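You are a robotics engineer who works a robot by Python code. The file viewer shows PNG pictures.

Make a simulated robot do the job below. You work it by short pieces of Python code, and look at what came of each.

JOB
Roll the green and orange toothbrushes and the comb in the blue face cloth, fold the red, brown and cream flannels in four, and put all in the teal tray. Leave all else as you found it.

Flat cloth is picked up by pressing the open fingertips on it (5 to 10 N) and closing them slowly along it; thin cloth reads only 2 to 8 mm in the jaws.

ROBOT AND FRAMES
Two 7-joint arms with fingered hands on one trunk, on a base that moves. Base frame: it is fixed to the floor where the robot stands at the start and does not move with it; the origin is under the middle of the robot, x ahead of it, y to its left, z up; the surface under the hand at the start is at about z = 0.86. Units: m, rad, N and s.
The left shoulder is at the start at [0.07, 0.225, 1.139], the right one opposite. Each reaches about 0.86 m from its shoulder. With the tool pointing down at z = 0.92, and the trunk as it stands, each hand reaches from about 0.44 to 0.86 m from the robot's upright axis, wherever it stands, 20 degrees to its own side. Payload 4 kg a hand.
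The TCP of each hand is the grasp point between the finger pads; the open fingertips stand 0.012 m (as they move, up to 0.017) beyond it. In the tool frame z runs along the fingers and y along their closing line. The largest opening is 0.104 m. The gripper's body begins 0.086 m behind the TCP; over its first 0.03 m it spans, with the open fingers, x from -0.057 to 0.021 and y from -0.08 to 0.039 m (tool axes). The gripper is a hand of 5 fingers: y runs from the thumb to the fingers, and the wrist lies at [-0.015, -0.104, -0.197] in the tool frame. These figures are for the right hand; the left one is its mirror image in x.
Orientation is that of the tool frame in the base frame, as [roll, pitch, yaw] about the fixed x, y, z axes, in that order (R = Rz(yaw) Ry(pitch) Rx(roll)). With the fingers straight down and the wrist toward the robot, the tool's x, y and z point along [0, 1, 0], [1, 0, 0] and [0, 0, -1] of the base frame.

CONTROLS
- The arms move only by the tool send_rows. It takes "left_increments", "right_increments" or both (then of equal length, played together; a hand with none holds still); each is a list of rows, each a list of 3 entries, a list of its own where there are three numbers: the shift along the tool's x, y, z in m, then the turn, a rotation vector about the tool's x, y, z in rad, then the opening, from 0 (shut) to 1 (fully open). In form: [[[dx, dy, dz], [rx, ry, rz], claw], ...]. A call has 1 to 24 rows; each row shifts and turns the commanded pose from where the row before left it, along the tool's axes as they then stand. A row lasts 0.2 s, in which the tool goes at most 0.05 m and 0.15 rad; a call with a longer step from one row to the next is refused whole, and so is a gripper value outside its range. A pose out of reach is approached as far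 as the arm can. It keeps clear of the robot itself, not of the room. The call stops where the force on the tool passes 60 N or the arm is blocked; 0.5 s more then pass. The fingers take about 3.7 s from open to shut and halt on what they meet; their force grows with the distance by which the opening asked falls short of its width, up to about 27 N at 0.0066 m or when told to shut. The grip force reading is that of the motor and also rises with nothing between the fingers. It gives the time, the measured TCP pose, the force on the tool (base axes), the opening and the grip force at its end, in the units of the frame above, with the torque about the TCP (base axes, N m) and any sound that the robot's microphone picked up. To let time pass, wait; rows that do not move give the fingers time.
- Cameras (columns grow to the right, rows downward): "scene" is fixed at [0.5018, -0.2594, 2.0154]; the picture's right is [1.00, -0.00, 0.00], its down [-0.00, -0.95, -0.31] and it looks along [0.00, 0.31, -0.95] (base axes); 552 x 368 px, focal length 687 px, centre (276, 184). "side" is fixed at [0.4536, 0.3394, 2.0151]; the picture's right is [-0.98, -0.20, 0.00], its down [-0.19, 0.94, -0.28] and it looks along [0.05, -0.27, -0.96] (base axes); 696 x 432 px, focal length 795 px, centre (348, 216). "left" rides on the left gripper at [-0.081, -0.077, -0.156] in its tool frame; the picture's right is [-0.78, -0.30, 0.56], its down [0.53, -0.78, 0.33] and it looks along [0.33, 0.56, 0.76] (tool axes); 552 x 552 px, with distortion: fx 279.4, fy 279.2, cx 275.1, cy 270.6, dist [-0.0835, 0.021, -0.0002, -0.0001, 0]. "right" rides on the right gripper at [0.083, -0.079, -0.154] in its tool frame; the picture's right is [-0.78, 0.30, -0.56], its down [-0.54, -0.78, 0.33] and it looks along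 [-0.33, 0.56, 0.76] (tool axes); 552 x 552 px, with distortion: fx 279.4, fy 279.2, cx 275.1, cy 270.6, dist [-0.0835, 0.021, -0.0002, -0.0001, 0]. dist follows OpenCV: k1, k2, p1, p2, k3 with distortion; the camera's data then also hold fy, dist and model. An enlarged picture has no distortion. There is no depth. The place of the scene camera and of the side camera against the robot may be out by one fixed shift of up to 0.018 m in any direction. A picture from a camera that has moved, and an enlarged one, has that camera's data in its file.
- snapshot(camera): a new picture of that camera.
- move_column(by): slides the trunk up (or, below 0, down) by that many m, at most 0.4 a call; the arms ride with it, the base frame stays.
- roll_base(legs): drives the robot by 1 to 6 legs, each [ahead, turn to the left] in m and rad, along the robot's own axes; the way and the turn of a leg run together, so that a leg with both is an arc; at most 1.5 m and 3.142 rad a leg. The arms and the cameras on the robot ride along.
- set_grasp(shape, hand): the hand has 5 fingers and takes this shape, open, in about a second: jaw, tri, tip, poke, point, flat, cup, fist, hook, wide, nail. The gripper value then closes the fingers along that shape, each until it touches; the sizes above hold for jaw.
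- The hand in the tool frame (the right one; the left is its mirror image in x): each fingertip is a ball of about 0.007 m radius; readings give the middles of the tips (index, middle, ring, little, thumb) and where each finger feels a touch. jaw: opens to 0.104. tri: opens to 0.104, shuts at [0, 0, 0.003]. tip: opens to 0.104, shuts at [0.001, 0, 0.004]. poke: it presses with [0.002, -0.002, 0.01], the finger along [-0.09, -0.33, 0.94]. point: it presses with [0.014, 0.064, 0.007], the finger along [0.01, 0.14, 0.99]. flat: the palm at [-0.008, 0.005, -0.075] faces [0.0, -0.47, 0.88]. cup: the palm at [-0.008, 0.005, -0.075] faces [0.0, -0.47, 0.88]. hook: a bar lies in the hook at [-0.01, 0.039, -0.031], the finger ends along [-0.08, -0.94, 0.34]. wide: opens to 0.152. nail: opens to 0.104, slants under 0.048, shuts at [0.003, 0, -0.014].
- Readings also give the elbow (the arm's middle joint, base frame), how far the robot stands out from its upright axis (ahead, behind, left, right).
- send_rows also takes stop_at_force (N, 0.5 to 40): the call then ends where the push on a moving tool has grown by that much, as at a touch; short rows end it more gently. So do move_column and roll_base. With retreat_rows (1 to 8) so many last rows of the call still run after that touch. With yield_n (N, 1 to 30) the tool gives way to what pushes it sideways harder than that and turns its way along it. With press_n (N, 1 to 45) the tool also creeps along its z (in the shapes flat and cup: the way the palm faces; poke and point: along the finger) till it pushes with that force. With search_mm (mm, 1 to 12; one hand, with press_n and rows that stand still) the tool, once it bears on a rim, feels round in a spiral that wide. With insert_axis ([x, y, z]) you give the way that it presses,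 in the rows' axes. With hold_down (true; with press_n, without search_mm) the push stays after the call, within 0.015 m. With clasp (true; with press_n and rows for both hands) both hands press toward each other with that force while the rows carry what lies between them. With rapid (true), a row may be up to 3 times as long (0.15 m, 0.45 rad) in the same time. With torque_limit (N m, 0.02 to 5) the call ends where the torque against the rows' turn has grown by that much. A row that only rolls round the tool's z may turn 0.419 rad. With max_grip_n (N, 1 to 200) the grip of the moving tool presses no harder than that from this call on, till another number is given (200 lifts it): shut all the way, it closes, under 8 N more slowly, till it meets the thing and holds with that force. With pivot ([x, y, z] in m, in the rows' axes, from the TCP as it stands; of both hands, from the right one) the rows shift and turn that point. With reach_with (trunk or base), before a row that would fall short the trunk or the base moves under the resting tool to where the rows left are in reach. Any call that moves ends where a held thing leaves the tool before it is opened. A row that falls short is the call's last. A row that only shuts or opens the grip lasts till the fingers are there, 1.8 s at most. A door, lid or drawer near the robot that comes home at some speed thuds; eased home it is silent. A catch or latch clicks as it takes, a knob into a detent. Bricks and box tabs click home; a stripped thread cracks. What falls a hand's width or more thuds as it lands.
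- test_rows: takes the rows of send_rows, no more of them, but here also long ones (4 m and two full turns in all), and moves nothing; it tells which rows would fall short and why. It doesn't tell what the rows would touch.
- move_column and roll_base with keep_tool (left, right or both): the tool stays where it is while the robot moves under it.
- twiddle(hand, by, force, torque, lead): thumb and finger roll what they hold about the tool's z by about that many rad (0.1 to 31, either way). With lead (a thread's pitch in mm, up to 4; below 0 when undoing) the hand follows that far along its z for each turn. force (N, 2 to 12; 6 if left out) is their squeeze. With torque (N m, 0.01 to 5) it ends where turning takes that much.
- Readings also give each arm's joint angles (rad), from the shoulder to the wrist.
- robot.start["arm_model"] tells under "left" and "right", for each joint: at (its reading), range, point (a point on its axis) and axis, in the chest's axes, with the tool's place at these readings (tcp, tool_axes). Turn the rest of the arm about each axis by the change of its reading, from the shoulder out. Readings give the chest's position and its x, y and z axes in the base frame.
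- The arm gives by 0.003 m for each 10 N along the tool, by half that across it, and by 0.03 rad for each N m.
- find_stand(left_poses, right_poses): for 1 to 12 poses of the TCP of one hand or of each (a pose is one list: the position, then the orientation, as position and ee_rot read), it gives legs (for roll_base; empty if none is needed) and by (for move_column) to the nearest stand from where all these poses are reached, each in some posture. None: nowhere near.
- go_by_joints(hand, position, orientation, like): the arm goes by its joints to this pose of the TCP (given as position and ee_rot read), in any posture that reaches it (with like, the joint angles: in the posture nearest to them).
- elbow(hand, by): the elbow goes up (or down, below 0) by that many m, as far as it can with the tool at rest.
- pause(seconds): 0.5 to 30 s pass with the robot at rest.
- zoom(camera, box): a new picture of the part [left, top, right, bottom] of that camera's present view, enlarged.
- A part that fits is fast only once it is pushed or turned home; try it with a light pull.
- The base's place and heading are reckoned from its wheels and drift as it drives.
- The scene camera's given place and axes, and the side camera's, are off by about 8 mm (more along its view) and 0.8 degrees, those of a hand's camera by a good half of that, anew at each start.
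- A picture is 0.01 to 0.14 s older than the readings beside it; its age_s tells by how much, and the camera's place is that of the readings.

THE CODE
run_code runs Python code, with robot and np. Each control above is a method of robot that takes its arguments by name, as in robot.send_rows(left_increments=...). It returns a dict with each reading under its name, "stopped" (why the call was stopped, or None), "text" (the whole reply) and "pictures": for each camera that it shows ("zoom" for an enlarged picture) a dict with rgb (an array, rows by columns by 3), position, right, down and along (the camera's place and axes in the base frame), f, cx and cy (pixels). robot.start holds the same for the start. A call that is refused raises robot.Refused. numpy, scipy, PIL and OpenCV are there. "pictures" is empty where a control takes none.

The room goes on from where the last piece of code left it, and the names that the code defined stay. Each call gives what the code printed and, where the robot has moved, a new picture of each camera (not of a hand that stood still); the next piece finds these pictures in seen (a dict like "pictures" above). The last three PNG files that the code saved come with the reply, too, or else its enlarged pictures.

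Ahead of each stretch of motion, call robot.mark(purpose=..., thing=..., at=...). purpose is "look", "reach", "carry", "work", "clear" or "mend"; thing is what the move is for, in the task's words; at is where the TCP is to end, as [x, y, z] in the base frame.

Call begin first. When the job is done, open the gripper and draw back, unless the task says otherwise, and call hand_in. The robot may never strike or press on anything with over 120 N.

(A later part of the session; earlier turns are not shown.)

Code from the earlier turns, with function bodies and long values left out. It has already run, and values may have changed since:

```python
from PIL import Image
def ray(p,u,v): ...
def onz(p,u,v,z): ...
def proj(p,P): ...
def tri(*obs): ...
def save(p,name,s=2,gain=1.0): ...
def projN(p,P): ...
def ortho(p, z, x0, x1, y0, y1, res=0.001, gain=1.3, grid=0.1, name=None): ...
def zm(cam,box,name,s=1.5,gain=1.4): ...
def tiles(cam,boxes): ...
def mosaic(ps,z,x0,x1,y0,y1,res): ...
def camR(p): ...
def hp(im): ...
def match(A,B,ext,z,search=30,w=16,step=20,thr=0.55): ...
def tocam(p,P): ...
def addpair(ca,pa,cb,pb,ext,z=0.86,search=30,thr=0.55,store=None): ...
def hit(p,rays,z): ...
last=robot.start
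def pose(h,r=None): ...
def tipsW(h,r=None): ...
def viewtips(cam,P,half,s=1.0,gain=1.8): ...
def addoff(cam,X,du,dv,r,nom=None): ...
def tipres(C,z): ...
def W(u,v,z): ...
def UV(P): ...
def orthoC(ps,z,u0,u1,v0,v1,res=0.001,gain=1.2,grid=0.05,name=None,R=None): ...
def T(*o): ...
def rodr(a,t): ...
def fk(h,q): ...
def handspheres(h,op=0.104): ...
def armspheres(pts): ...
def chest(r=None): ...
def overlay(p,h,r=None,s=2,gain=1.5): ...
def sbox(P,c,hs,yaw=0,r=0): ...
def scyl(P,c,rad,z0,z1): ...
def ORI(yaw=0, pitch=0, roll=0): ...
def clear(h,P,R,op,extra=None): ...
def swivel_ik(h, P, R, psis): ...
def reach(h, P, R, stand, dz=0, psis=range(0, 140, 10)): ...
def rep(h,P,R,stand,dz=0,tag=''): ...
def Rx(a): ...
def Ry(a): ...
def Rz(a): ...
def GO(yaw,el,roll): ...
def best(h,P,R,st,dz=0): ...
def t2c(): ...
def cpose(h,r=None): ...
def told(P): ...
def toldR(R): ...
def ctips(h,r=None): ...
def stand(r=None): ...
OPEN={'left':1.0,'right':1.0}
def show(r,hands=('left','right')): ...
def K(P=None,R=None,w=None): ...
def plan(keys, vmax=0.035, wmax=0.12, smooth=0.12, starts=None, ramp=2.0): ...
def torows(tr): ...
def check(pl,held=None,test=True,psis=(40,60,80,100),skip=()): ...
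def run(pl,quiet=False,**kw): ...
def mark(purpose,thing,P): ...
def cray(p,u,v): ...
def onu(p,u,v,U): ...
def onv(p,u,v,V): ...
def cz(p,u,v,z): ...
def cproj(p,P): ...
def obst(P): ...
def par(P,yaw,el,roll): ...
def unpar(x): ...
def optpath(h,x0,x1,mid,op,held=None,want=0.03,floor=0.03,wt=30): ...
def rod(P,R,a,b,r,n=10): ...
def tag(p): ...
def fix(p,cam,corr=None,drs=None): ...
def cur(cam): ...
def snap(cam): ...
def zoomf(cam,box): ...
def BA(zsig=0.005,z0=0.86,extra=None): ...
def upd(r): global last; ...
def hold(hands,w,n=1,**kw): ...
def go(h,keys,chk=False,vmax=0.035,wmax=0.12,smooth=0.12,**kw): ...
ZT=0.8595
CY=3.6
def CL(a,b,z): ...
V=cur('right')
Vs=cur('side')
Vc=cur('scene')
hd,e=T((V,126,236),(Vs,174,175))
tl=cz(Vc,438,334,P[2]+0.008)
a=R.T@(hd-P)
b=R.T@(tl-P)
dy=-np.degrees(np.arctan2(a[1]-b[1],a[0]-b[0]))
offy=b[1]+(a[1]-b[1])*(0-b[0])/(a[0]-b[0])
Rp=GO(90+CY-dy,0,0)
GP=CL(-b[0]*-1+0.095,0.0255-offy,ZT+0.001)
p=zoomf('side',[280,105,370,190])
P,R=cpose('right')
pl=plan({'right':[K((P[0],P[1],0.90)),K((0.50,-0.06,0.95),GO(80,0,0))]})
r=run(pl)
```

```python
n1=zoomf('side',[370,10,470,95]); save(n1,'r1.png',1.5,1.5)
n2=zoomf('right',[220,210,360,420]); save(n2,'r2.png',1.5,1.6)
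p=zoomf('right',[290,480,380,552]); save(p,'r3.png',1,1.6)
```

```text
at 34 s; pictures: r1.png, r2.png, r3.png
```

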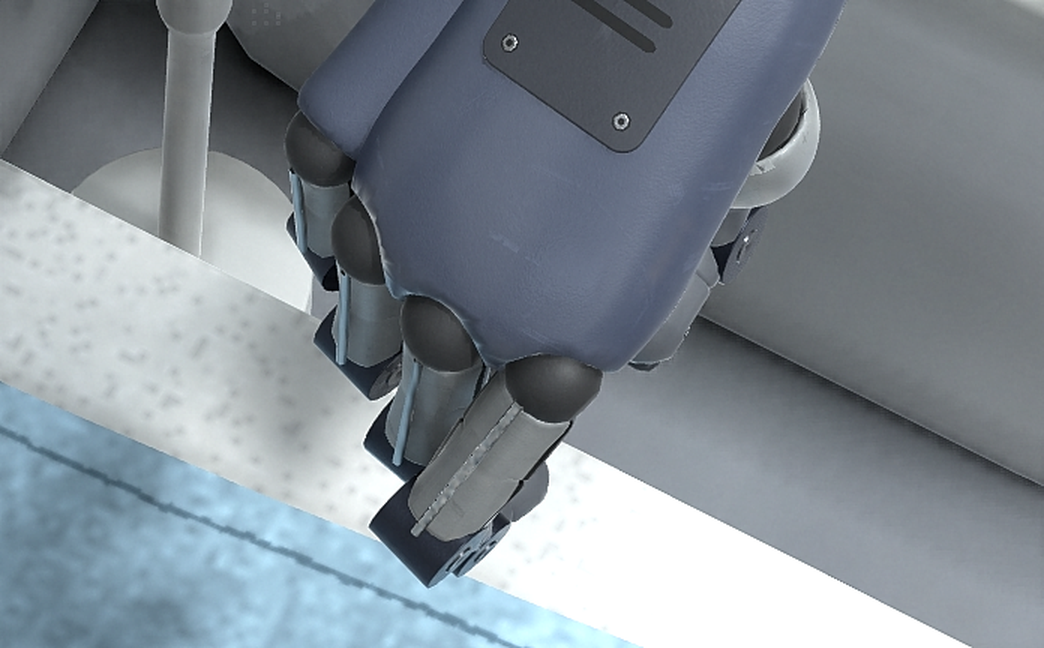

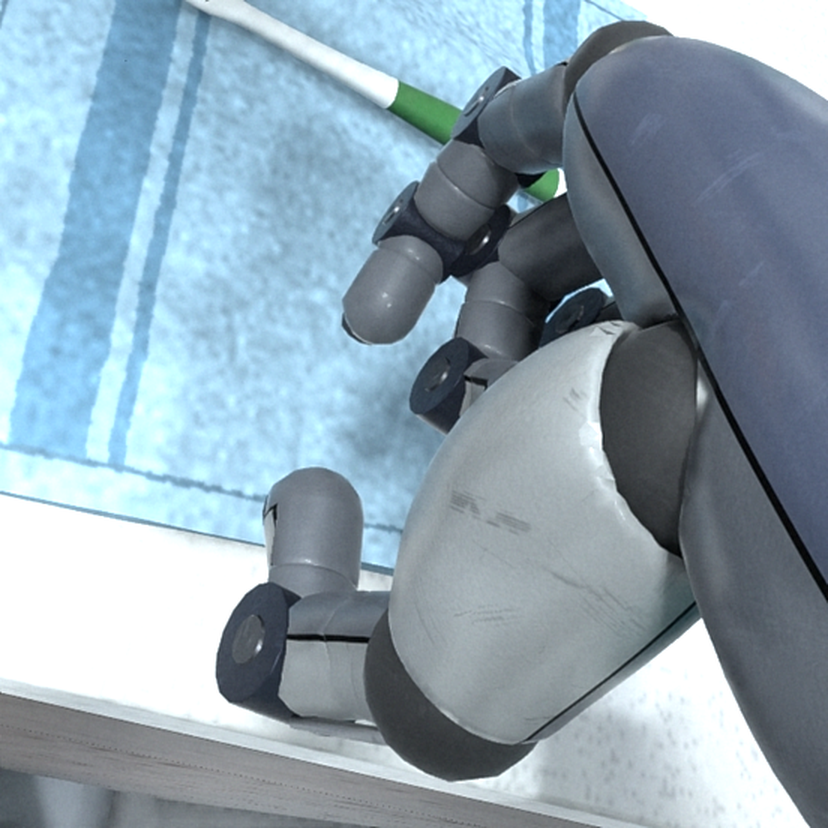

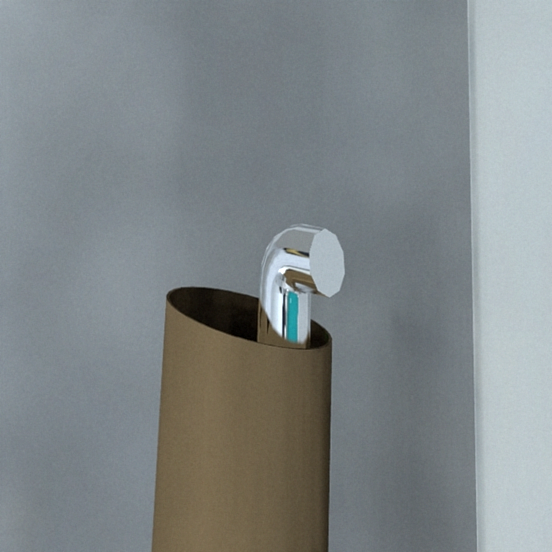

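```python
P,R=cpose('right')
for nm,a,b in [('pip',(463,563),(476,108)),('dip',(490,540),(393,218)),('thumb ip',(746,243),(247,638)),('thumb nail',(645,366),(310,480))]:
    X,e=T((n1,a[0]/1.5,a[1]/1.5),(n2,b[0]/1.5,b[1]/1.5)); print(nm,R.T@(X-P),e)
print(last['right_fingertips'])
SHAPE={'left':'nail','right':'nail'}
_hs0=handspheres
def handspheres(h,op=0.104):
    if SHAPE[h]!='nail': return _hs0(h,op)
    b=_hs0('right',op); g=op/2+0.007; s=list(b[:15])+list(b[-4:])
    dg=g-0.02
    mcp=np.array([0.011,0.032,-0.075]); pip=np.array([0.001,0.052+0.25*dg,-0.047+0.2*dg]); dip=np.array([0.002,0.036+0.7*dg,-0.025+0.2*dg]); tip=np.array([0.003,g,-0.014])
    s+=[(*mcp,0.011),(*((mcp+pip)/2),0.010),(*pip,0.0105),(*((pip+dip)/2),0.008),(*dip,0.009),(*tip,0.007)]
    for x,z in((-0.010,-0.04),(-0.028,-0.048),(-0.044,-0.056)):
        s+=[(x,0.033,-0.075,0.011),(x,0.03,z-0.012,0.010),(x,0.026,z,0.0105),(x,0.006,z+0.003,0.009),(x,-0.006,z-0.01,0.008)]
    ip=np.array([0.002,-0.040-0.7*dg,-0.030]); 
    s+=[(0.002,-0.03,-0.09,0.02),(0.002,-0.033,-0.068,0.018),(0.002,-0.037-0.3*dg,-0.05,0.012),(*ip,0.0105),(0.002,-g,-0.014,0.007)]
    s=np.array(s)
    if h=='left': s[:,0]*=-1
    return s
Image.fromarray(overlay(n1,'right',s=1.5)).save('r1.png'); Image.fromarray(overlay(n2,'right',s=1.5)).save('r2.png')
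_obst1=obst
def obst(P): return _obst1(P+np.array([0.0035,0.003,0]))
ob=np.array([0.8315,0.580,ZT+0.0045]); od=np.array([0.255,0.967,0])
PIN=np.array([0.0,0,-0.008])
res=[]
for s in (-0.01,-0.02,-0.03,-0.04,-0.05):
  for el in (0,5,10,15,20):
    for roll in (20,30,35,40,45,50,55,60):
      for yaw in (-20,-15,-10):
        R=GO(yaw,el,roll); P=ob+od*s-R@PIN; P[2]+=0.002; d,low=clear('left',P,R,0.02)
        res.append((round(min(d.values()),3),s,el,roll,yaw,{k:round(d[k],3) for k in('wall','mw','spray')},round(low,3)))
res.sort(key=lambda t:-t[0])
for s in (-0.01,-0.02,-0.03,-0.04,-0.05):
    for el in (0,5,10,15): print([r for r in res if r[1]==s and r[2]==el][0], [r for r in res if r[1]==s and r[2]==el and r[3]<=40][0][:5])
```

```text
pip [ 0.0101  0.0503 -0.0391] [0.0008, 0.0008]
dip [ 0.0075  0.0353 -0.0193] [0.0003, 0.0003]
thumb ip [ 0.008  -0.043  -0.0216] [0.0003, 0.0003]
thumb nail [ 0.0053 -0.0147 -0.0145] [0.0015, 0.0015]
[[0.002, 0.0204, -0.0135], [-0.0093, -0.0047, -0.0471], [-0.0259, -0.0075, -0.0559], [-0.036, -0.0079, -0.0616], [0.0019, -0.0208, -0.0155]]
(0.001, -0.01, 0, 60, -20, {'wall': 0.001, 'mw': 0.01, 'spray': 0.043}, -0.013) (-0.006, -0.01, 0, 40, -15)
(0.003, -0.01, 5, 60, -20, {'wall': 0.003, 'mw': 0.005, 'spray': 0.043}, -0.02) (-0.006, -0.01, 5, 40, -10)
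(0.002, -0.01, 10, 60, -20, {'wall': 0.005, 'mw': 0.002, 'spray': 0.042}, -0.028) (-0.008, -0.01, 10, 40, -10)
(0.003, -0.01, 15, 60, -15, {'wall': 0.003, 'mw': 0.01, 'spray': 0.024}, -0.035) (-0.014, -0.01, 15, 40, -10)
(0.003, -0.02, 0, 55, -20, {'wall': 0.003, 'mw': 0.012, 'spray': 0.041}, -0.001) (-0.003, -0.02, 0, 40, -15)
(0.005, -0.02, 5, 55, -20, {'wall': 0.005, 'mw': 0.007, 'spray': 0.042}, -0.005) (-0.004, -0.02, 5, 35, -10)
(0.007, -0.02, 10, 60, -20, {'wall': 0.007, 'mw': 0.011, 'spray': 0.04}, -0.028) (-0.001, -0.02, 10, 40, -10)
(0.008, -0.02, 15, 60, -20, {'wall': 0.01, 'mw': 0.008, 'spray': 0.039}, -0.035) (-0.006, -0.02, 15, 40, -10)
(0.006, -0.03, 0, 60, -20, {'wall': 0.006, 'mw': 0.027, 'spray': 0.033}, -0.013) (-0.0, -0.03, 0, 40, -20)
(0.008, -0.03, 5, 60, -20, {'wall': 0.008, 'mw': 0.023, 'spray': 0.038}, -0.02) (0.002, -0.03, 5, 40, -15)
(0.01, -0.03, 10, 55, -20, {'wall': 0.01, 'mw': 0.012, 'spray': 0.041}, -0.013) (0.002, -0.03, 10, 40, -10)
(0.012, -0.03, 15, 60, -20, {'wall': 0.012, 'mw': 0.018, 'spray': 0.037}, -0.035) (0.003, -0.03, 15, 40, -10)
(0.008, -0.04, 0, 55, -20, {'wall': 0.008, 'mw': 0.029, 'spray': 0.03}, -0.001) (0.006, -0.04, 0, 40, -20)
(0.01, -0.04, 5, 55, -20, {'wall': 0.01, 'mw': 0.025, 'spray': 0.035}, -0.005) (0.005, -0.04, 5, 40, -15)
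(0.012, -0.04, 10, 50, -20, {'wall': 0.012, 'mw': 0.013, 'spray': 0.042}, -0.002) (0.005, -0.04, 10, 35, -10)
(0.015, -0.04, 15, 55, -20, {'wall': 0.015, 'mw': 0.019, 'spray': 0.039}, -0.02) (0.008, -0.04, 15, 40, -10)
(0.011, -0.05, 0, 60, -20, {'wall': 0.011, 'mw': 0.045, 'spray': 0.019}, -0.013) (0.008, -0.05, 0, 40, -20)
(0.013, -0.05, 5, 60, -20, {'wall': 0.013, 'mw': 0.042, 'spray': 0.021}, -0.02) (0.009, -0.05, 5, 40, -20)
(0.015, -0.05, 10, 55, -20, {'wall': 0.015, 'mw': 0.031, 'spray': 0.028}, -0.013) (0.01, -0.05, 10, 40, -15)
(0.017, -0.05, 15, 50, -20, {'wall': 0.017, 'mw': 0.019, 'spray': 0.036}, -0.005) (0.011, -0.05, 15, 35, -10)
at 34 s; pictures: r1.png, r2.png
```

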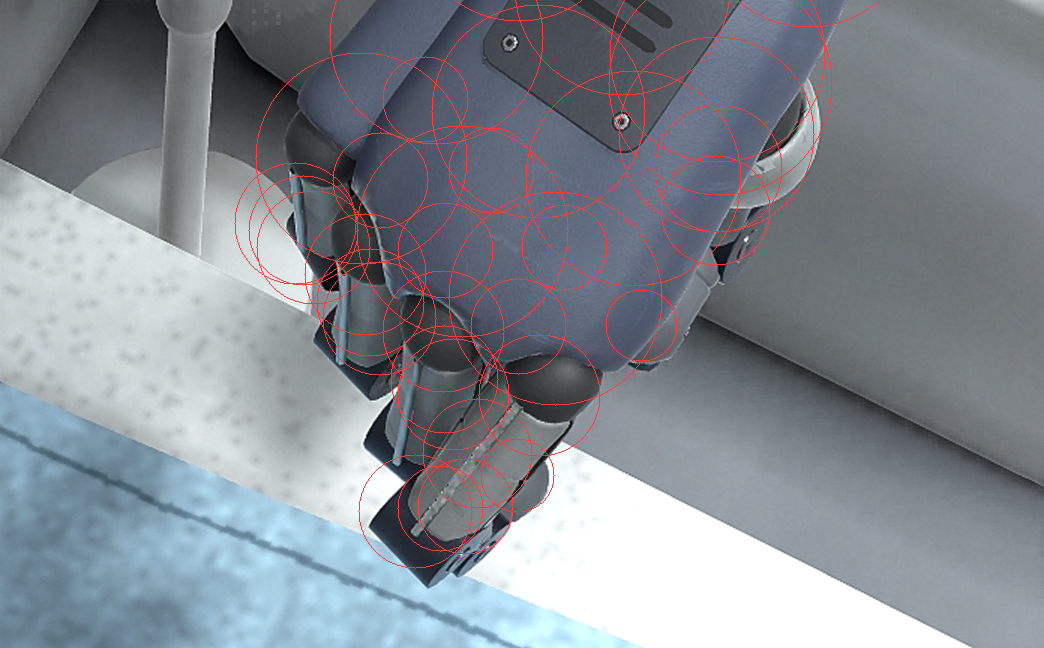

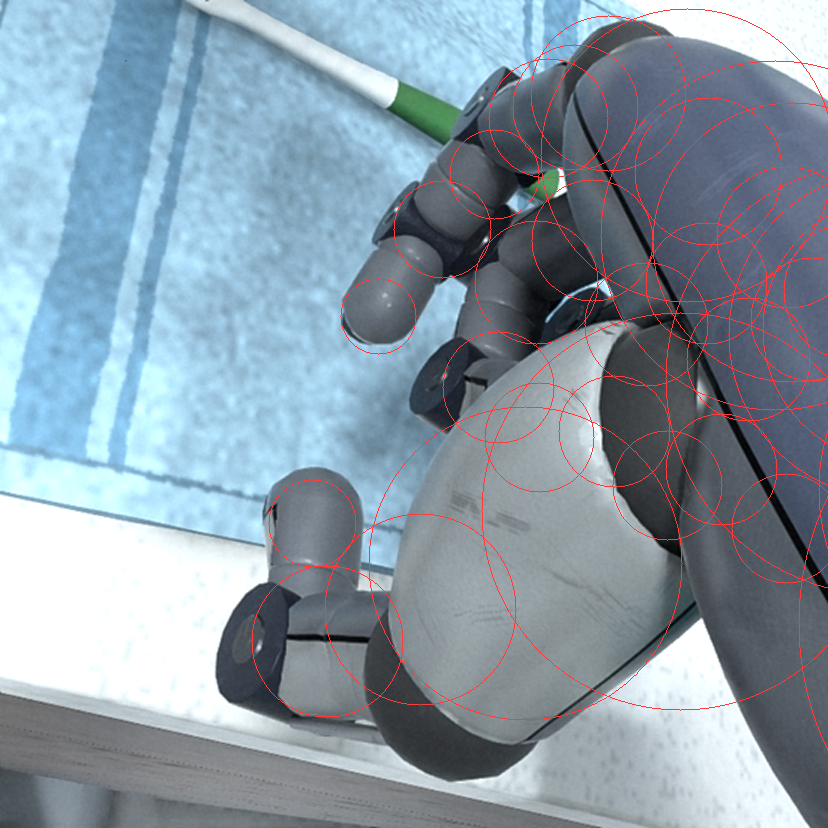

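```python
def handspheres(h,op=0.104):
    if SHAPE[h]!='nail': return _hs0(h,op)
    b=_hs0('right',op); g=op/2+0.007; s=list(b[:15])+list(b[-4:])
    dg=g-0.02
    mcp=np.array([0.011,0.032,-0.075]); pip=np.array([0.002,0.050+0.25*dg,-0.040+0.2*dg]); dip=np.array([0.001,0.036+0.7*dg,-0.020+0.2*dg]); tip=np.array([0.002,g,-0.014])
    s+=[(*mcp,0.011),(*((mcp+pip)/2),0.010),(*pip,0.010),(*((pip+dip)/2),0.008),(*dip,0.008),(*tip,0.007)]
    for x,z in((-0.010,-0.032),(-0.028,-0.040),(-0.044,-0.052)):
        s+=[(x,0.033,-0.075,0.011),(x,0.03,z-0.016,0.010),(x,0.028,z,0.0105),(x,0.008,z-0.002,0.009),(x,-0.006,z-0.014,0.008)]
    ip=np.array([0.001,-0.043-0.7*dg,-0.022]); 
    s+=[(0.002,-0.03,-0.09,0.02),(0.002,-0.033,-0.062,0.018),(0.002,-0.039-0.3*dg,-0.042,0.012),(*ip,0.0095),(0.002,-g,-0.0145,0.007)]
    s=np.array(s)
    if h=='left': s[:,0]*=-1
    return s
PIN=np.array([-0.002,0,-0.007])
for s in (-0.05,-0.06,-0.07,-0.078):
  for el in (0,5):
    for roll in (10,15,20,25,30,35,40):
      rr=[]
      for yaw in (-22,-18,-15,-12,-8,-4):
        R=GO(yaw,el,roll); P=ob+od*s-R@PIN; d,low=clear('left',P,R,0.024)
        rr.append((round(min(d.values()),3),s,el,roll,yaw,{k:round(d[k],3) for k in('wall','mw','spray')},round(low,3)))
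      b=max(rr,key=lambda t:t[0])
      if b[0]>0.008: print(b)
```

```text
(0.01, -0.05, 0, 40, -22, {'wall': 0.01, 'mw': 0.011, 'spray': 0.042}, 0.002)
(0.009, -0.05, 5, 40, -18, {'wall': 0.009, 'mw': 0.012, 'spray': 0.038}, 0.001)
(0.011, -0.06, 0, 35, -22, {'wall': 0.011, 'mw': 0.012, 'spray': 0.039}, 0.002)
(0.012, -0.06, 0, 40, -22, {'wall': 0.012, 'mw': 0.019, 'spray': 0.033}, 0.002)
(0.011, -0.06, 5, 35, -18, {'wall': 0.011, 'mw': 0.012, 'spray': 0.039}, 0.001)
(0.013, -0.06, 5, 40, -22, {'wall': 0.014, 'mw': 0.013, 'spray': 0.036}, 0.001)
(0.01, -0.07, 0, 25, -18, {'wall': 0.01, 'mw': 0.01, 'spray': 0.032}, 0.003)
(0.012, -0.07, 0, 30, -22, {'wall': 0.013, 'mw': 0.012, 'spray': 0.037}, 0.003)
(0.014, -0.07, 0, 35, -22, {'wall': 0.014, 'mw': 0.02, 'spray': 0.03}, 0.002)
(0.015, -0.07, 0, 40, -22, {'wall': 0.015, 'mw': 0.028, 'spray': 0.023}, 0.002)
(0.01, -0.07, 5, 25, -12, {'wall': 0.01, 'mw': 0.011, 'spray': 0.027}, 0.002)
(0.012, -0.07, 5, 30, -15, {'wall': 0.012, 'mw': 0.016, 'spray': 0.034}, 0.001)
(0.014, -0.07, 5, 35, -18, {'wall': 0.014, 'mw': 0.02, 'spray': 0.029}, 0.001)
(0.017, -0.07, 5, 40, -22, {'wall': 0.017, 'mw': 0.023, 'spray': 0.026}, 0.001)
(0.01, -0.078, 0, 20, -15, {'wall': 0.01, 'mw': 0.012, 'spray': 0.025}, 0.003)
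(0.012, -0.078, 0, 25, -18, {'wall': 0.012, 'mw': 0.016, 'spray': 0.033}, 0.003)
(0.015, -0.078, 0, 30, -22, {'wall': 0.015, 'mw': 0.018, 'spray': 0.029}, 0.003)
(0.016, -0.078, 0, 35, -22, {'wall': 0.016, 'mw': 0.026, 'spray': 0.022}, 0.002)
(0.016, -0.078, 0, 40, -22, {'wall': 0.017, 'mw': 0.035, 'spray': 0.016}, 0.002)
(0.01, -0.078, 5, 20, -8, {'wall': 0.01, 'mw': 0.013, 'spray': 0.02}, 0.002)
(0.012, -0.078, 5, 25, -15, {'wall': 0.013, 'mw': 0.012, 'spray': 0.035}, 0.002)
(0.015, -0.078, 5, 30, -18, {'wall': 0.015, 'mw': 0.018, 'spray': 0.029}, 0.001)
(0.018, -0.078, 5, 35, -22, {'wall': 0.018, 'mw': 0.02, 'spray': 0.025}, 0.001)
(0.018, -0.078, 5, 40, -22, {'wall': 0.019, 'mw': 0.03, 'spray': 0.018}, 0.001)
at 34 s; pictures: none, as the robot has not moved
```

```python
Ro=GO(-15.5,3,30); sO=-0.072
hc=np.array([0.8105,0.5095,ZT+0.004])   # head middle at that station
OG=hc-Ro@PIN; print(OG, ob+od*sO)
P0,R0_=cpose('left')
XA=optpath('left',par(P0,0.2,7.4,10.5),par(OG+[-0.004,-0.003,0.024],-15.5,3,30),[par((0.745,0.475,0.94),-4,6,18),par((0.785,0.497,0.91),-10,4,26)],0.024)
pl=plan({'left':[K(*unpar(x),0.024) for x in XA[1:]]},vmax=0.011,wmax=0.05)
sim={'left':[(P,R,max(0.024,0.092-0.0055*max(0,i-1))/0.104) for i,(P,R,w) in enumerate(pl['left'])]}
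check(sim)
print(clear('left',P0,R0_,0.1)[0])
```

```text
[0.8122 0.5145 0.8584] [0.8131 0.5104 0.864 ]
[0.7004 0.4491 0.9686] [ 0.  7. 10.] clear 0.027
[0.7386 0.4791 0.9502] [-4.  5. 15.] clear 0.029
[0.7785 0.4978 0.9219] [-8.  3. 21.] clear 0.030
[0.8082 0.5115 0.8824] [-16.   3.  30.] clear 0.018
min 0.01801128098209804
left 17 rows; hand {'wall': (0.018, 17), 'mw': (0.024, 17), 'spray': (0.027, 0)} low 0.0254 arm {} joint margin 0.88
  test: every row is in reach
left fingertips at the last pose, as now bent (base frame): [[0.944, 0.228, 0.877], [0.951, 0.24, 0.886], [0.958, 0.25, 0.897], [0.963, 0.255, 0.915], [0.908, 0.256, 0.879]]
{'wall': 0.10828148736397292, 'lwall': 0.20057113966648554, 'cab': 0.12269187971253695, 'knob': 0.16511921818098504, 'mw': 0.043482486311830645, 'spray': 0.027386355579959328, 'wcup': 0.13175818692691396, 'bcup': 0.3946820428992655, 'sponge': 0.12385453274110396, 'nbrush': 0.09781952998896444, 'shelf': 0.455684409621681, 'tray': 0.46173152306114956}
at 34 s; pictures: scene, side
```

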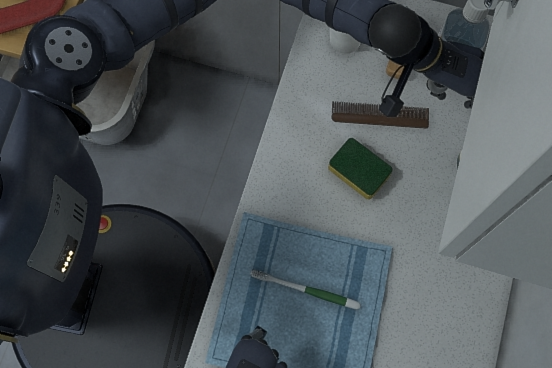

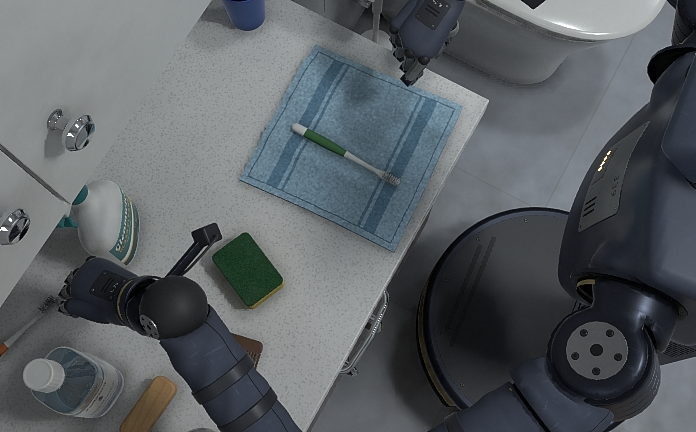

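```python
mark('reach','orange toothbrush',OG)
r=upd(robot.set_grasp(shape='nail',hand='left')); OPEN['left']=1.0
r=run(pl); print(ctips('left')[[0,4]],r['left_fingertips'])
p=zoomf('left',[200,230,360,410]); save(p,'r1.png',1.3,1.9); ZL=p
p=zoomf('side',[0,250,130,380]); save(p,'r2.png',1.5,1.5)
```

```text
t 39.1 stopped: None
 left: P [0.8074 0.5122 0.8821] yaw/el/roll -15.4 2.9 29.8 F [-1.3, -0.6, 2.0] w 0.0239 g 0.1 elbow [0.37 0.47 1.05]
[[0.8222 0.4977 0.8938]
 [0.785  0.5086 0.8932]] [[-0.0034, 0.0187, -0.0143], [0.0091, -0.0038, -0.0477], [0.0249, -0.0067, -0.0556], [0.0358, -0.0073, -0.0618], [-0.0021, -0.02, -0.0152]]
at 39 s; pictures: scene, left, side, r1.png, r2.png
```

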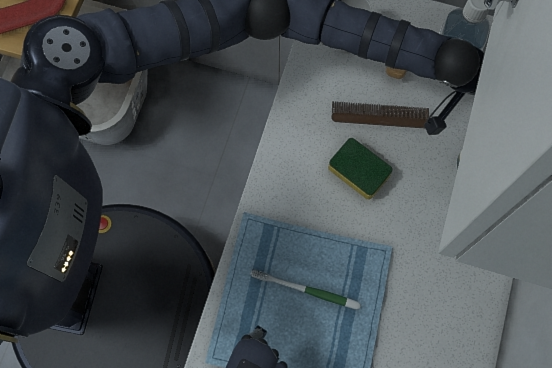

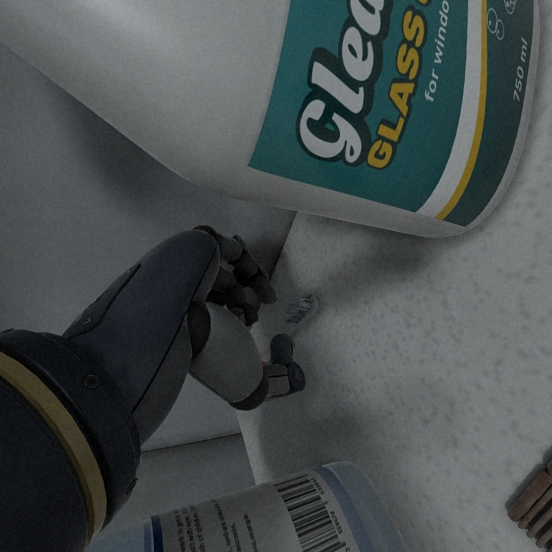

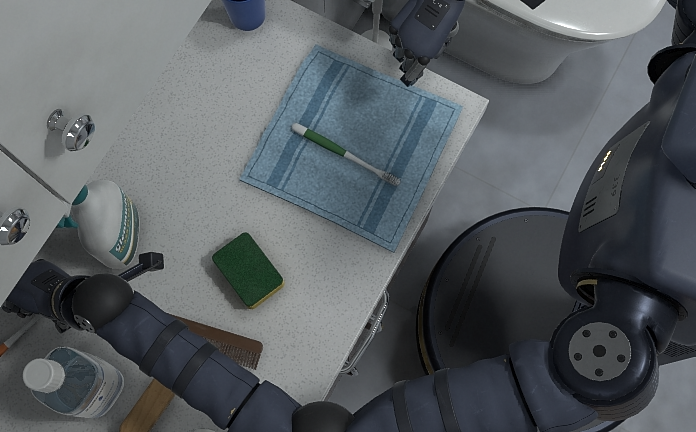

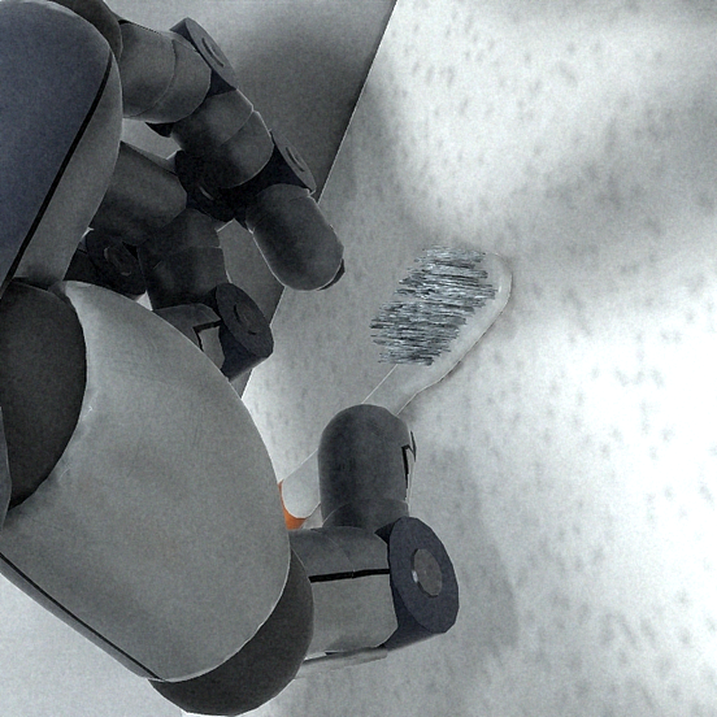

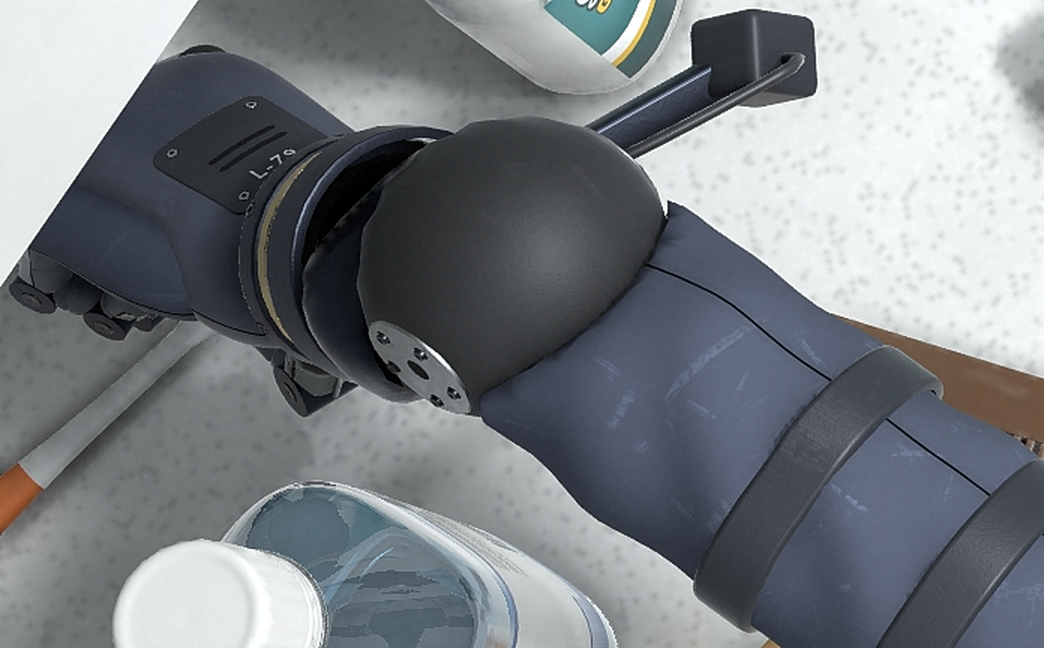

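```python
a=cz(ZL,492/1.3,251/1.3,ZT+0.004); b=cz(ZL,398/1.3,385/1.3,ZT+0.004); print(a,b)
mid=a+(b-a)*0.62; print(mid)
tm=np.array([-0.0028,-0.0006,-0.0147])   # middle between the tips, tool frame
tgt=mid+np.array([0,0,0.006])-Ro@tm+np.array([-0.0008,-0.003,0]); print(tgt, clear('left',tgt,Ro,0.024))
r=go('left',[K(tgt+[0,0,0.012],Ro),K(tgt)],vmax=0.005,stop_at_force=6); print(ctips('left')[[0,4]])
p=zoomf('left',[200,230,360,410]); save(p,'r1.png',1.3,1.6)
```

```text
[0.8115 0.4866 0.8635] [0.8184 0.5282 0.8635]
[0.8158 0.5124 0.8635]
[0.8188 0.5185 0.8582] ({'wall': 0.007399688718489514, 'lwall': 0.15694559487166415, 'cab': 0.19836366806820946, 'knob': 0.27096982802274167, 'mw': 0.017446081200172874, 'spray': 0.028799957787469407, 'wcup': 0.14978044708884347, 'bcup': 0.38885306758351174, 'sponge': 0.0747384632226057, 'nbrush': 0.11934253405650541, 'shelf': 0.4912337513312598, 'tray': 0.5162415320491276}, 0.0012186433019493181)
t 40.9 stopped: None
 left: P [0.8189 0.5184 0.8589] yaw/el/roll -15.4 3.0 30.2 F [-0.2, -1.1, 1.0] w 0.0239 g 0.1 elbow [0.38 0.46 1.04]
  left_touch [None, None, None, None, [-0.0068, -0.023, -0.0081]]
[[0.8337 0.5039 0.8705]
 [0.7966 0.5148 0.8699]]
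at 41 s; pictures: scene, left, side, r1.png
```

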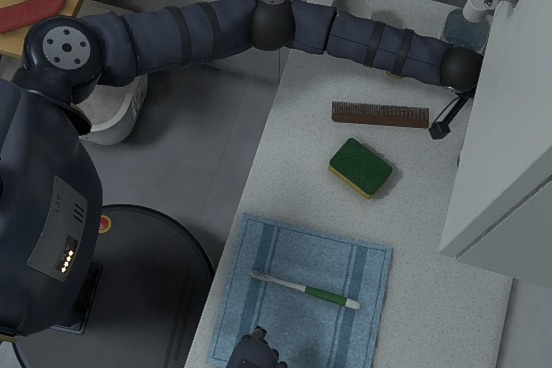

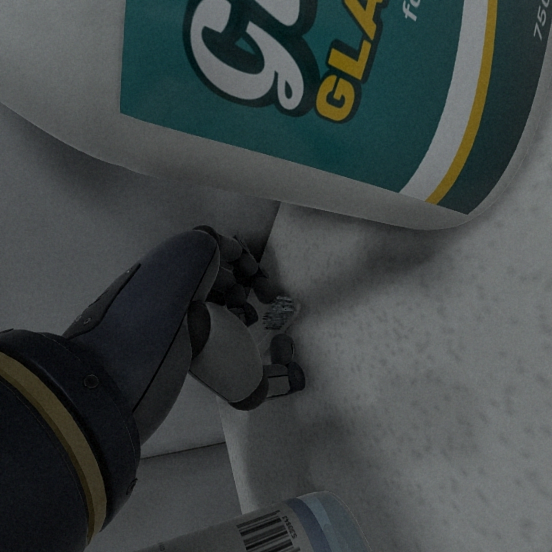

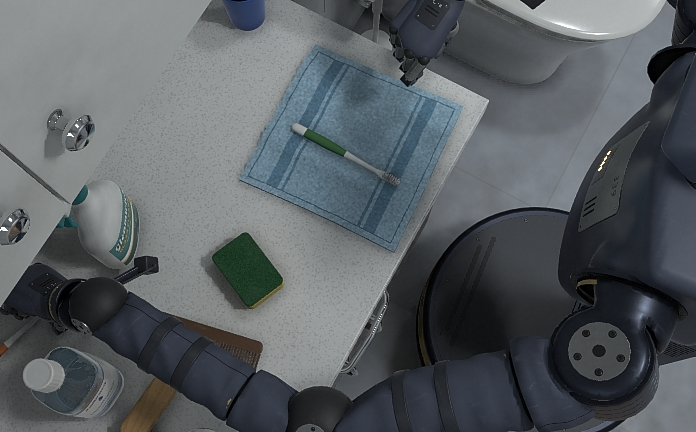

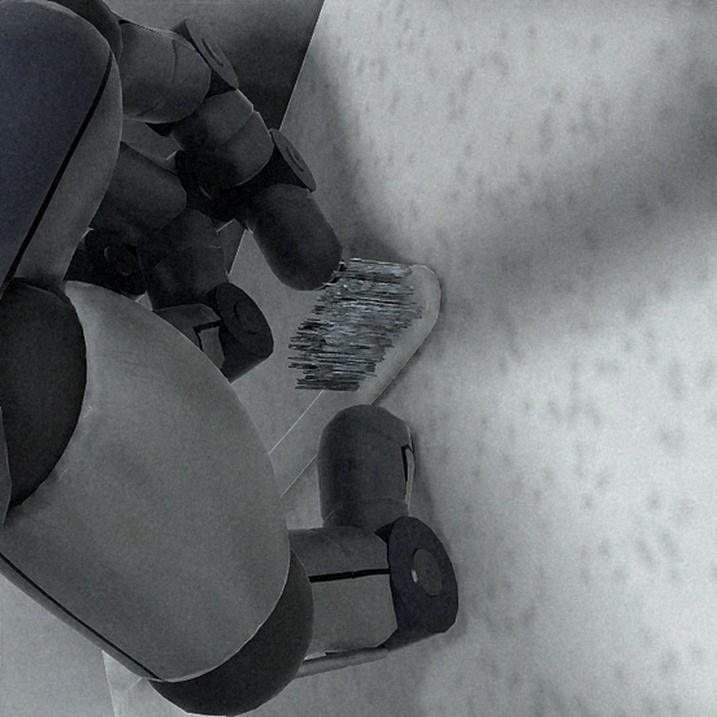

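```python
def down(h): return (cpose(h)[1].T@np.array([0,0,-1.])).round(4).tolist()
r=hold('left',0,3,press_n=2,insert_axis=down('left'),max_grip_n=8); print(ctips('left')[[0,4]])
P,R=cpose('left')
for t in r.get('left_touch',[]):
    if t: print(P+R@np.array(t))
p=zoomf('left',[200,230,360,410]); save(p,'r1.png',1.3,1.6)
p=zoomf('side',[0,270,100,380]); save(p,'r2.png',1.2,1.5)
```

```text
t 42.8 stopped: None
 left: P [0.8189 0.5184 0.8588] yaw/el/roll -15.4 3.0 30.1 F [0.3, -1.2, 1.4] w 0.0068 g 3.1 elbow [0.38 0.46 1.04]
  left_touch [[-0.0031, 0.0038, -0.0105], None, None, None, [-0.0036, -0.0079, -0.0101]]
[[0.8252 0.5066 0.8681]
 [0.8031 0.512  0.869 ]]
[0.8201 0.5099 0.8665]
[0.8088 0.5127 0.8653]
at 43 s; pictures: scene, left, side, r1.png, r2.png
```

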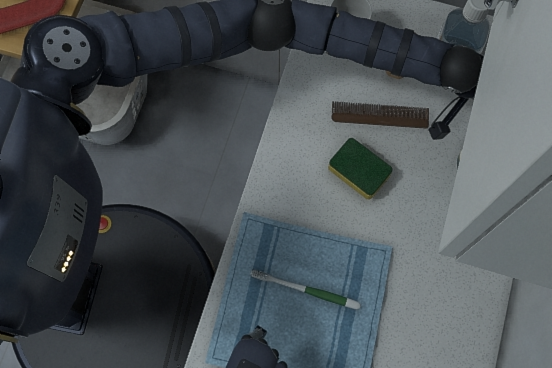

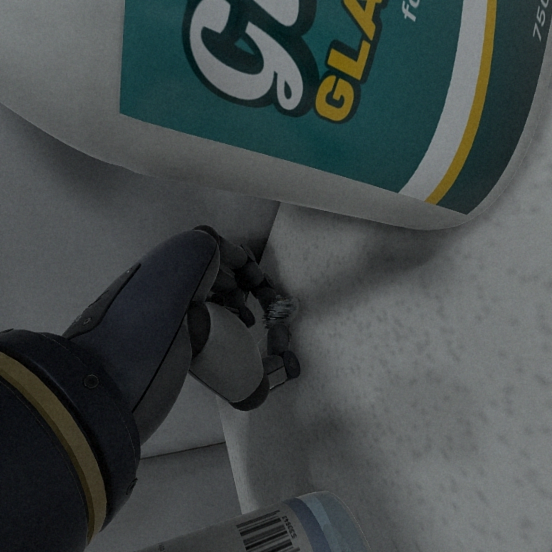

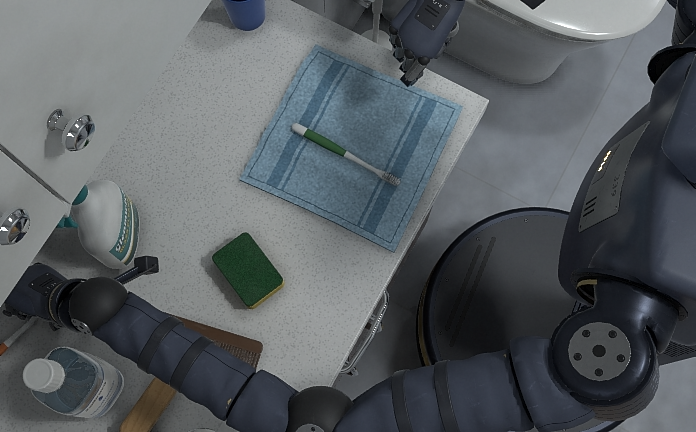

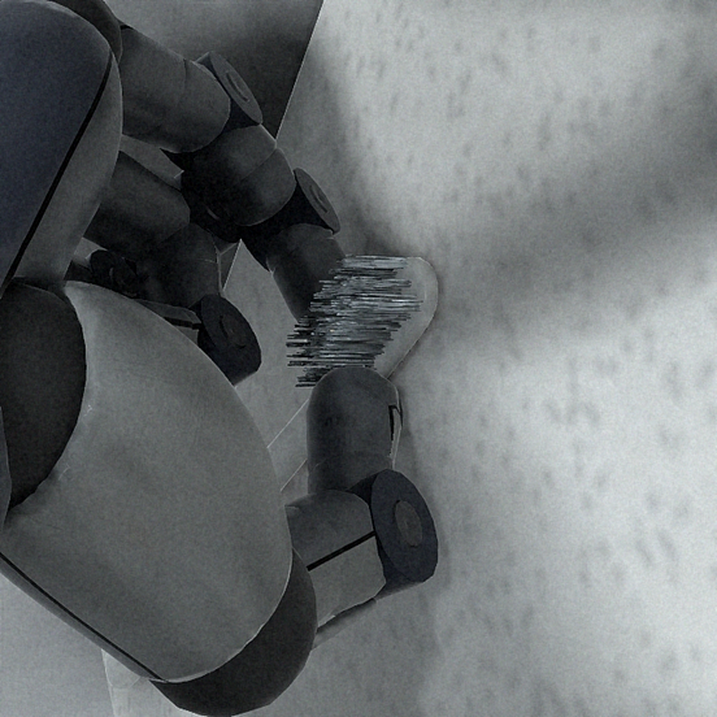

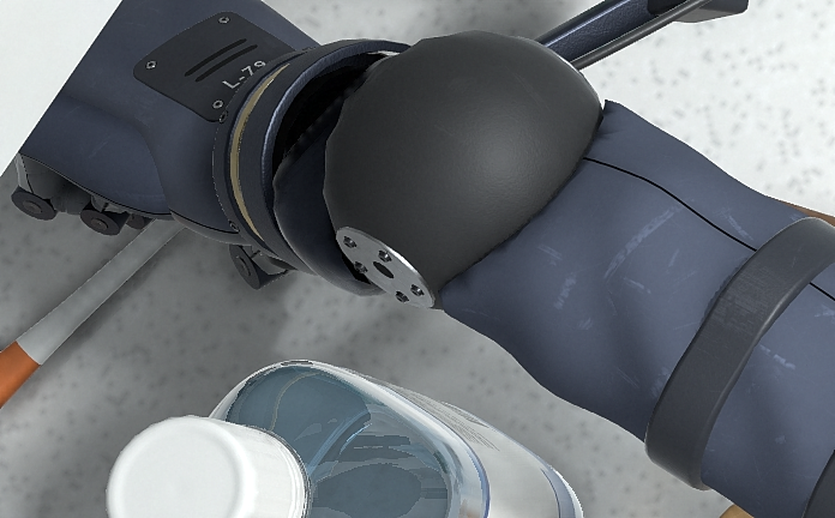

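```python
mark('carry','orange toothbrush',CL(-0.07,0.05,ZT))
P,R=cpose('left')
pl=plan({'left':[K(P+[-0.002,-0.001,0.012]),K(P+[-0.014,-0.008,0.032])]},vmax=0.007); pl['left']=[pl['left'][0]]*3+pl['left']
r=run(pl)
p=zoomf('left',[200,230,360,410]); save(p,'r1.png',1.3,1.6)
p=zoomf('side',[0,270,100,380]); save(p,'r2.png',1.2,1.5)
```

```text
t 45.3 stopped: None
 left: P [0.8053 0.5108 0.8898] yaw/el/roll -15.4 3.0 30.2 F [-0.2, 0.4, 0.7] w 0.0072 g 3.7 elbow [0.36 0.47 1.05]
  left_touch [[-0.0059, 0.0043, -0.0095], None, None, None, [-0.0053, -0.0081, -0.0111]]
at 45 s; pictures: scene, left, side, r1.png, r2.png
```

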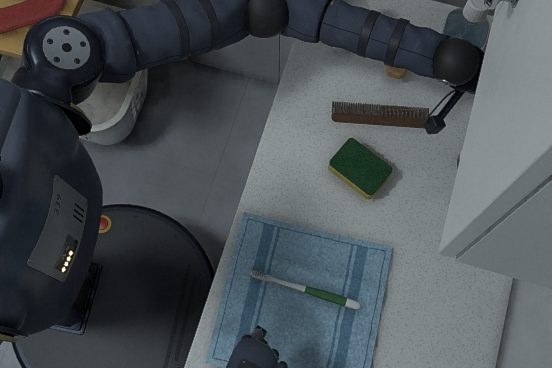

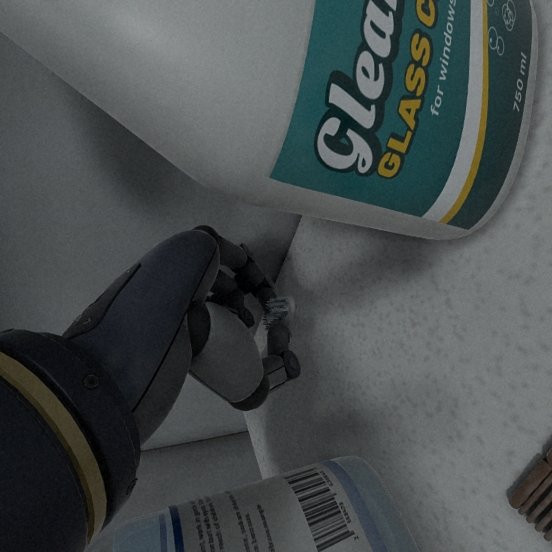

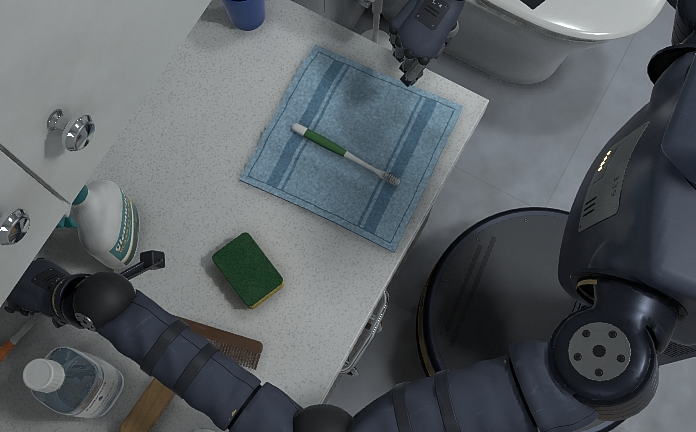

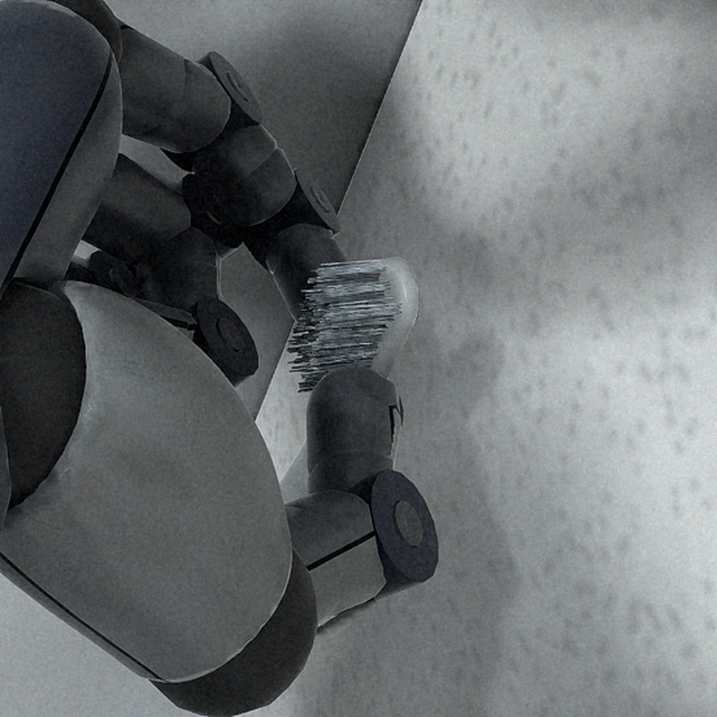

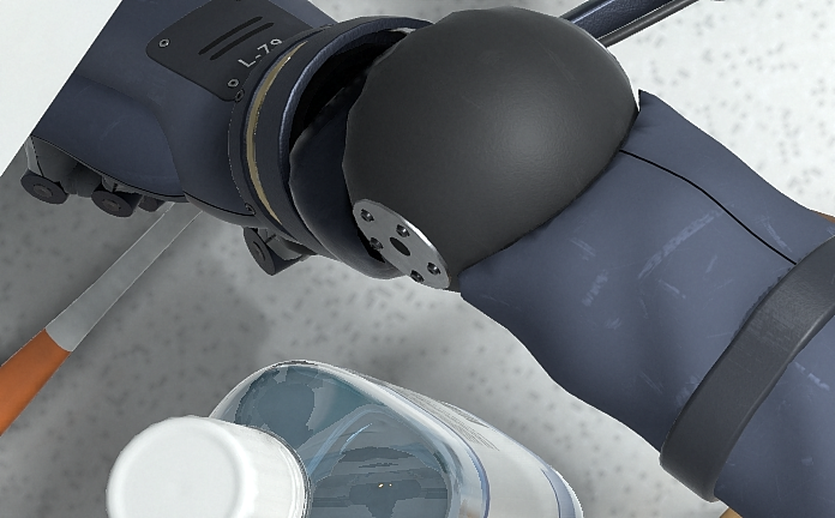

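```python
P0,R0_=cpose('left'); PINo=np.array([-0.004,-0.002,-0.010]); Lb=0.166
XB=optpath('left',par(P0,-15.4,3,30),par((0.705,0.455,1.0),-38,0,30),[par((0.775,0.497,0.925),-20,2,30),par((0.74,0.475,0.96),-28,1,30)],0.01,want=0.028)
pl=plan({'left':[K(*unpar(x)) for x in XB[1:]]},vmax=0.015,wmax=0.06); check(pl)
def tractrix(tr,tail):
    tail=np.array(tail,float); out=[]
    for P,R,w in tr:
        q=P+R@PINo; hgt=q[2]-(ZT+0.006); d=np.sqrt(max(Lb**2-hgt**2,0)); e=tail-q[:2]; n=np.linalg.norm(e)
        if n>1e-6: tail=q[:2]+e/n*d
        out.append((q.round(3),tail.round(3),round(-np.degrees(np.arctan2(e[0],e[1]))),round(np.degrees(np.arctan2(R[1,1],R[0,1])))))
    return out
for o in tractrix(pl['left'],(0.838,0.663)): print(o)
XC=optpath('left',XB[-1],par(CL(0.10,0.05,1.045),-86,0,20),[par((0.68,0.42,1.04),-45,0,30),par((0.67,0.32,1.05),-60,0,28),par((0.66,0.22,1.05),-75,0,24)],0.01,want=0.028)
```

```text
[0.8053 0.5108 0.8898] [-15.   3.  30.] clear 0.023
[0.7672 0.4901 0.9371] [-19.   7.  24.] clear 0.028
[0.7234 0.474  0.9699] [-27.   7.  25.] clear 0.030
[0.705 0.455 1.   ] [-38.   0.  30.] clear 0.015
min 0.01467028579413564
left 14 rows; hand {'wall': (0.024, 0), 'mw': (0.027, 0), 'spray': (0.015, 14)} low 0.0334 arm {} joint margin 0.93
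  test: every row is in reach
left fingertips at the last pose, as now bent (base frame): [[0.807, 0.206, 1.011], [0.792, 0.212, 1.053], [0.8, 0.219, 1.067], [0.805, 0.223, 1.077], [0.795, 0.225, 1.012]]
(array([0.801, 0.503, 0.896]), array([0.838, 0.662]), -13, -15)
(array([0.799, 0.502, 0.899]), array([0.837, 0.66 ]), -14, -16)
(array([0.792, 0.499, 0.908]), array([0.835, 0.653]), -16, -16)
(array([0.783, 0.494, 0.919]), array([0.832, 0.643]), -18, -17)
(array([0.774, 0.49 , 0.93 ]), array([0.828, 0.633]), -21, -18)
(array([0.764, 0.485, 0.941]), array([0.823, 0.621]), -23, -19)
(array([0.753, 0.481, 0.95 ]), array([0.817, 0.609]), -26, -20)
(array([0.742, 0.477, 0.959]), array([0.81 , 0.596]), -30, -22)
(array([0.73 , 0.473, 0.968]), array([0.801, 0.583]), -33, -25)
(array([0.72 , 0.468, 0.976]), array([0.792, 0.569]), -36, -27)
(array([0.713, 0.464, 0.984]), array([0.783, 0.557]), -37, -30)
(array([0.708, 0.459, 0.991]), array([0.773, 0.545]), -37, -33)
(array([0.703, 0.454, 0.999]), array([0.763, 0.532]), -38, -35)
(array([0.699, 0.451, 1.005]), array([0.755, 0.522]), -38, -37)
(array([0.698, 0.45 , 1.007]), array([0.752, 0.518]), -38, -38)
[0.705 0.455 1.   ] [-38.   0.  30.] clear 0.015
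[0.6639 0.4039 1.0088] [-51.   9.  30.] clear 0.048
[0.6485 0.3215 1.0199] [-63.   9.  28.] clear 0.086
[0.6454 0.2243 1.0322] [-74.   6.  24.] clear 0.108
[0.6473 0.121  1.045 ] [-86.   0.  20.] clear 0.062
min 0.01467028579413564
at 45 s; pictures: scene, side
```

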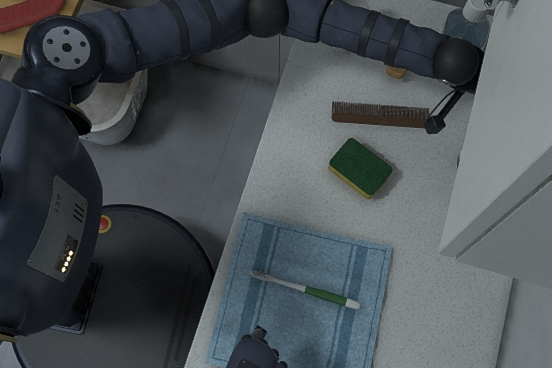

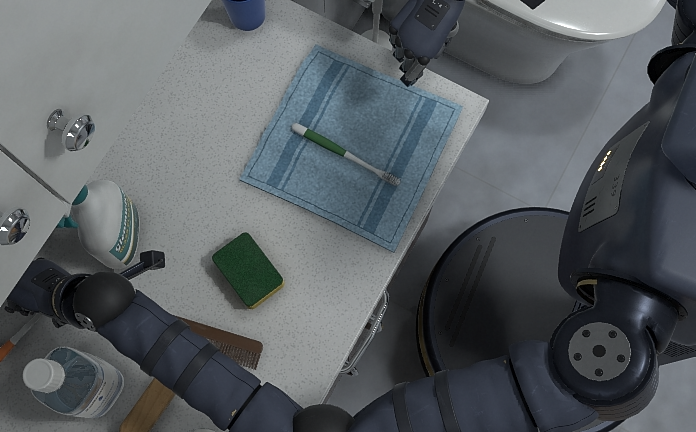

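```python
XB[-1]=par((0.693,0.455,0.995),-36,4,26)
pl=plan({'left':[K(*unpar(x)) for x in XB[1:]]},vmax=0.015,wmax=0.06); check(pl,test=False)
r=run(pl)
p=zoomf('left',[200,230,360,410]); save(p,'r1.png',1.3,1.6)
p=zoomf('right',[340,40,470,190]); save(p,'r2.png',1.3,1.5)
```

```text
left 13 rows; hand {'wall': (0.024, 0), 'mw': (0.027, 0), 'spray': (0.027, 4)} low 0.0334 arm {} joint margin 0.89
t 48.4 stopped: None
 left: P [0.6926 0.4552 0.995 ] yaw/el/roll -36.2 4.0 26.2 F [0.2, 0.3, -0.3] w 0.0046 g 3.8 elbow [0.27 0.55 1.08]
  left_touch [[-0.0036, 0.0028, -0.0124], None, None, None, [-0.004, -0.0069, -0.0123]]
at 48 s; pictures: scene, left, side, r1.png, r2.png
```

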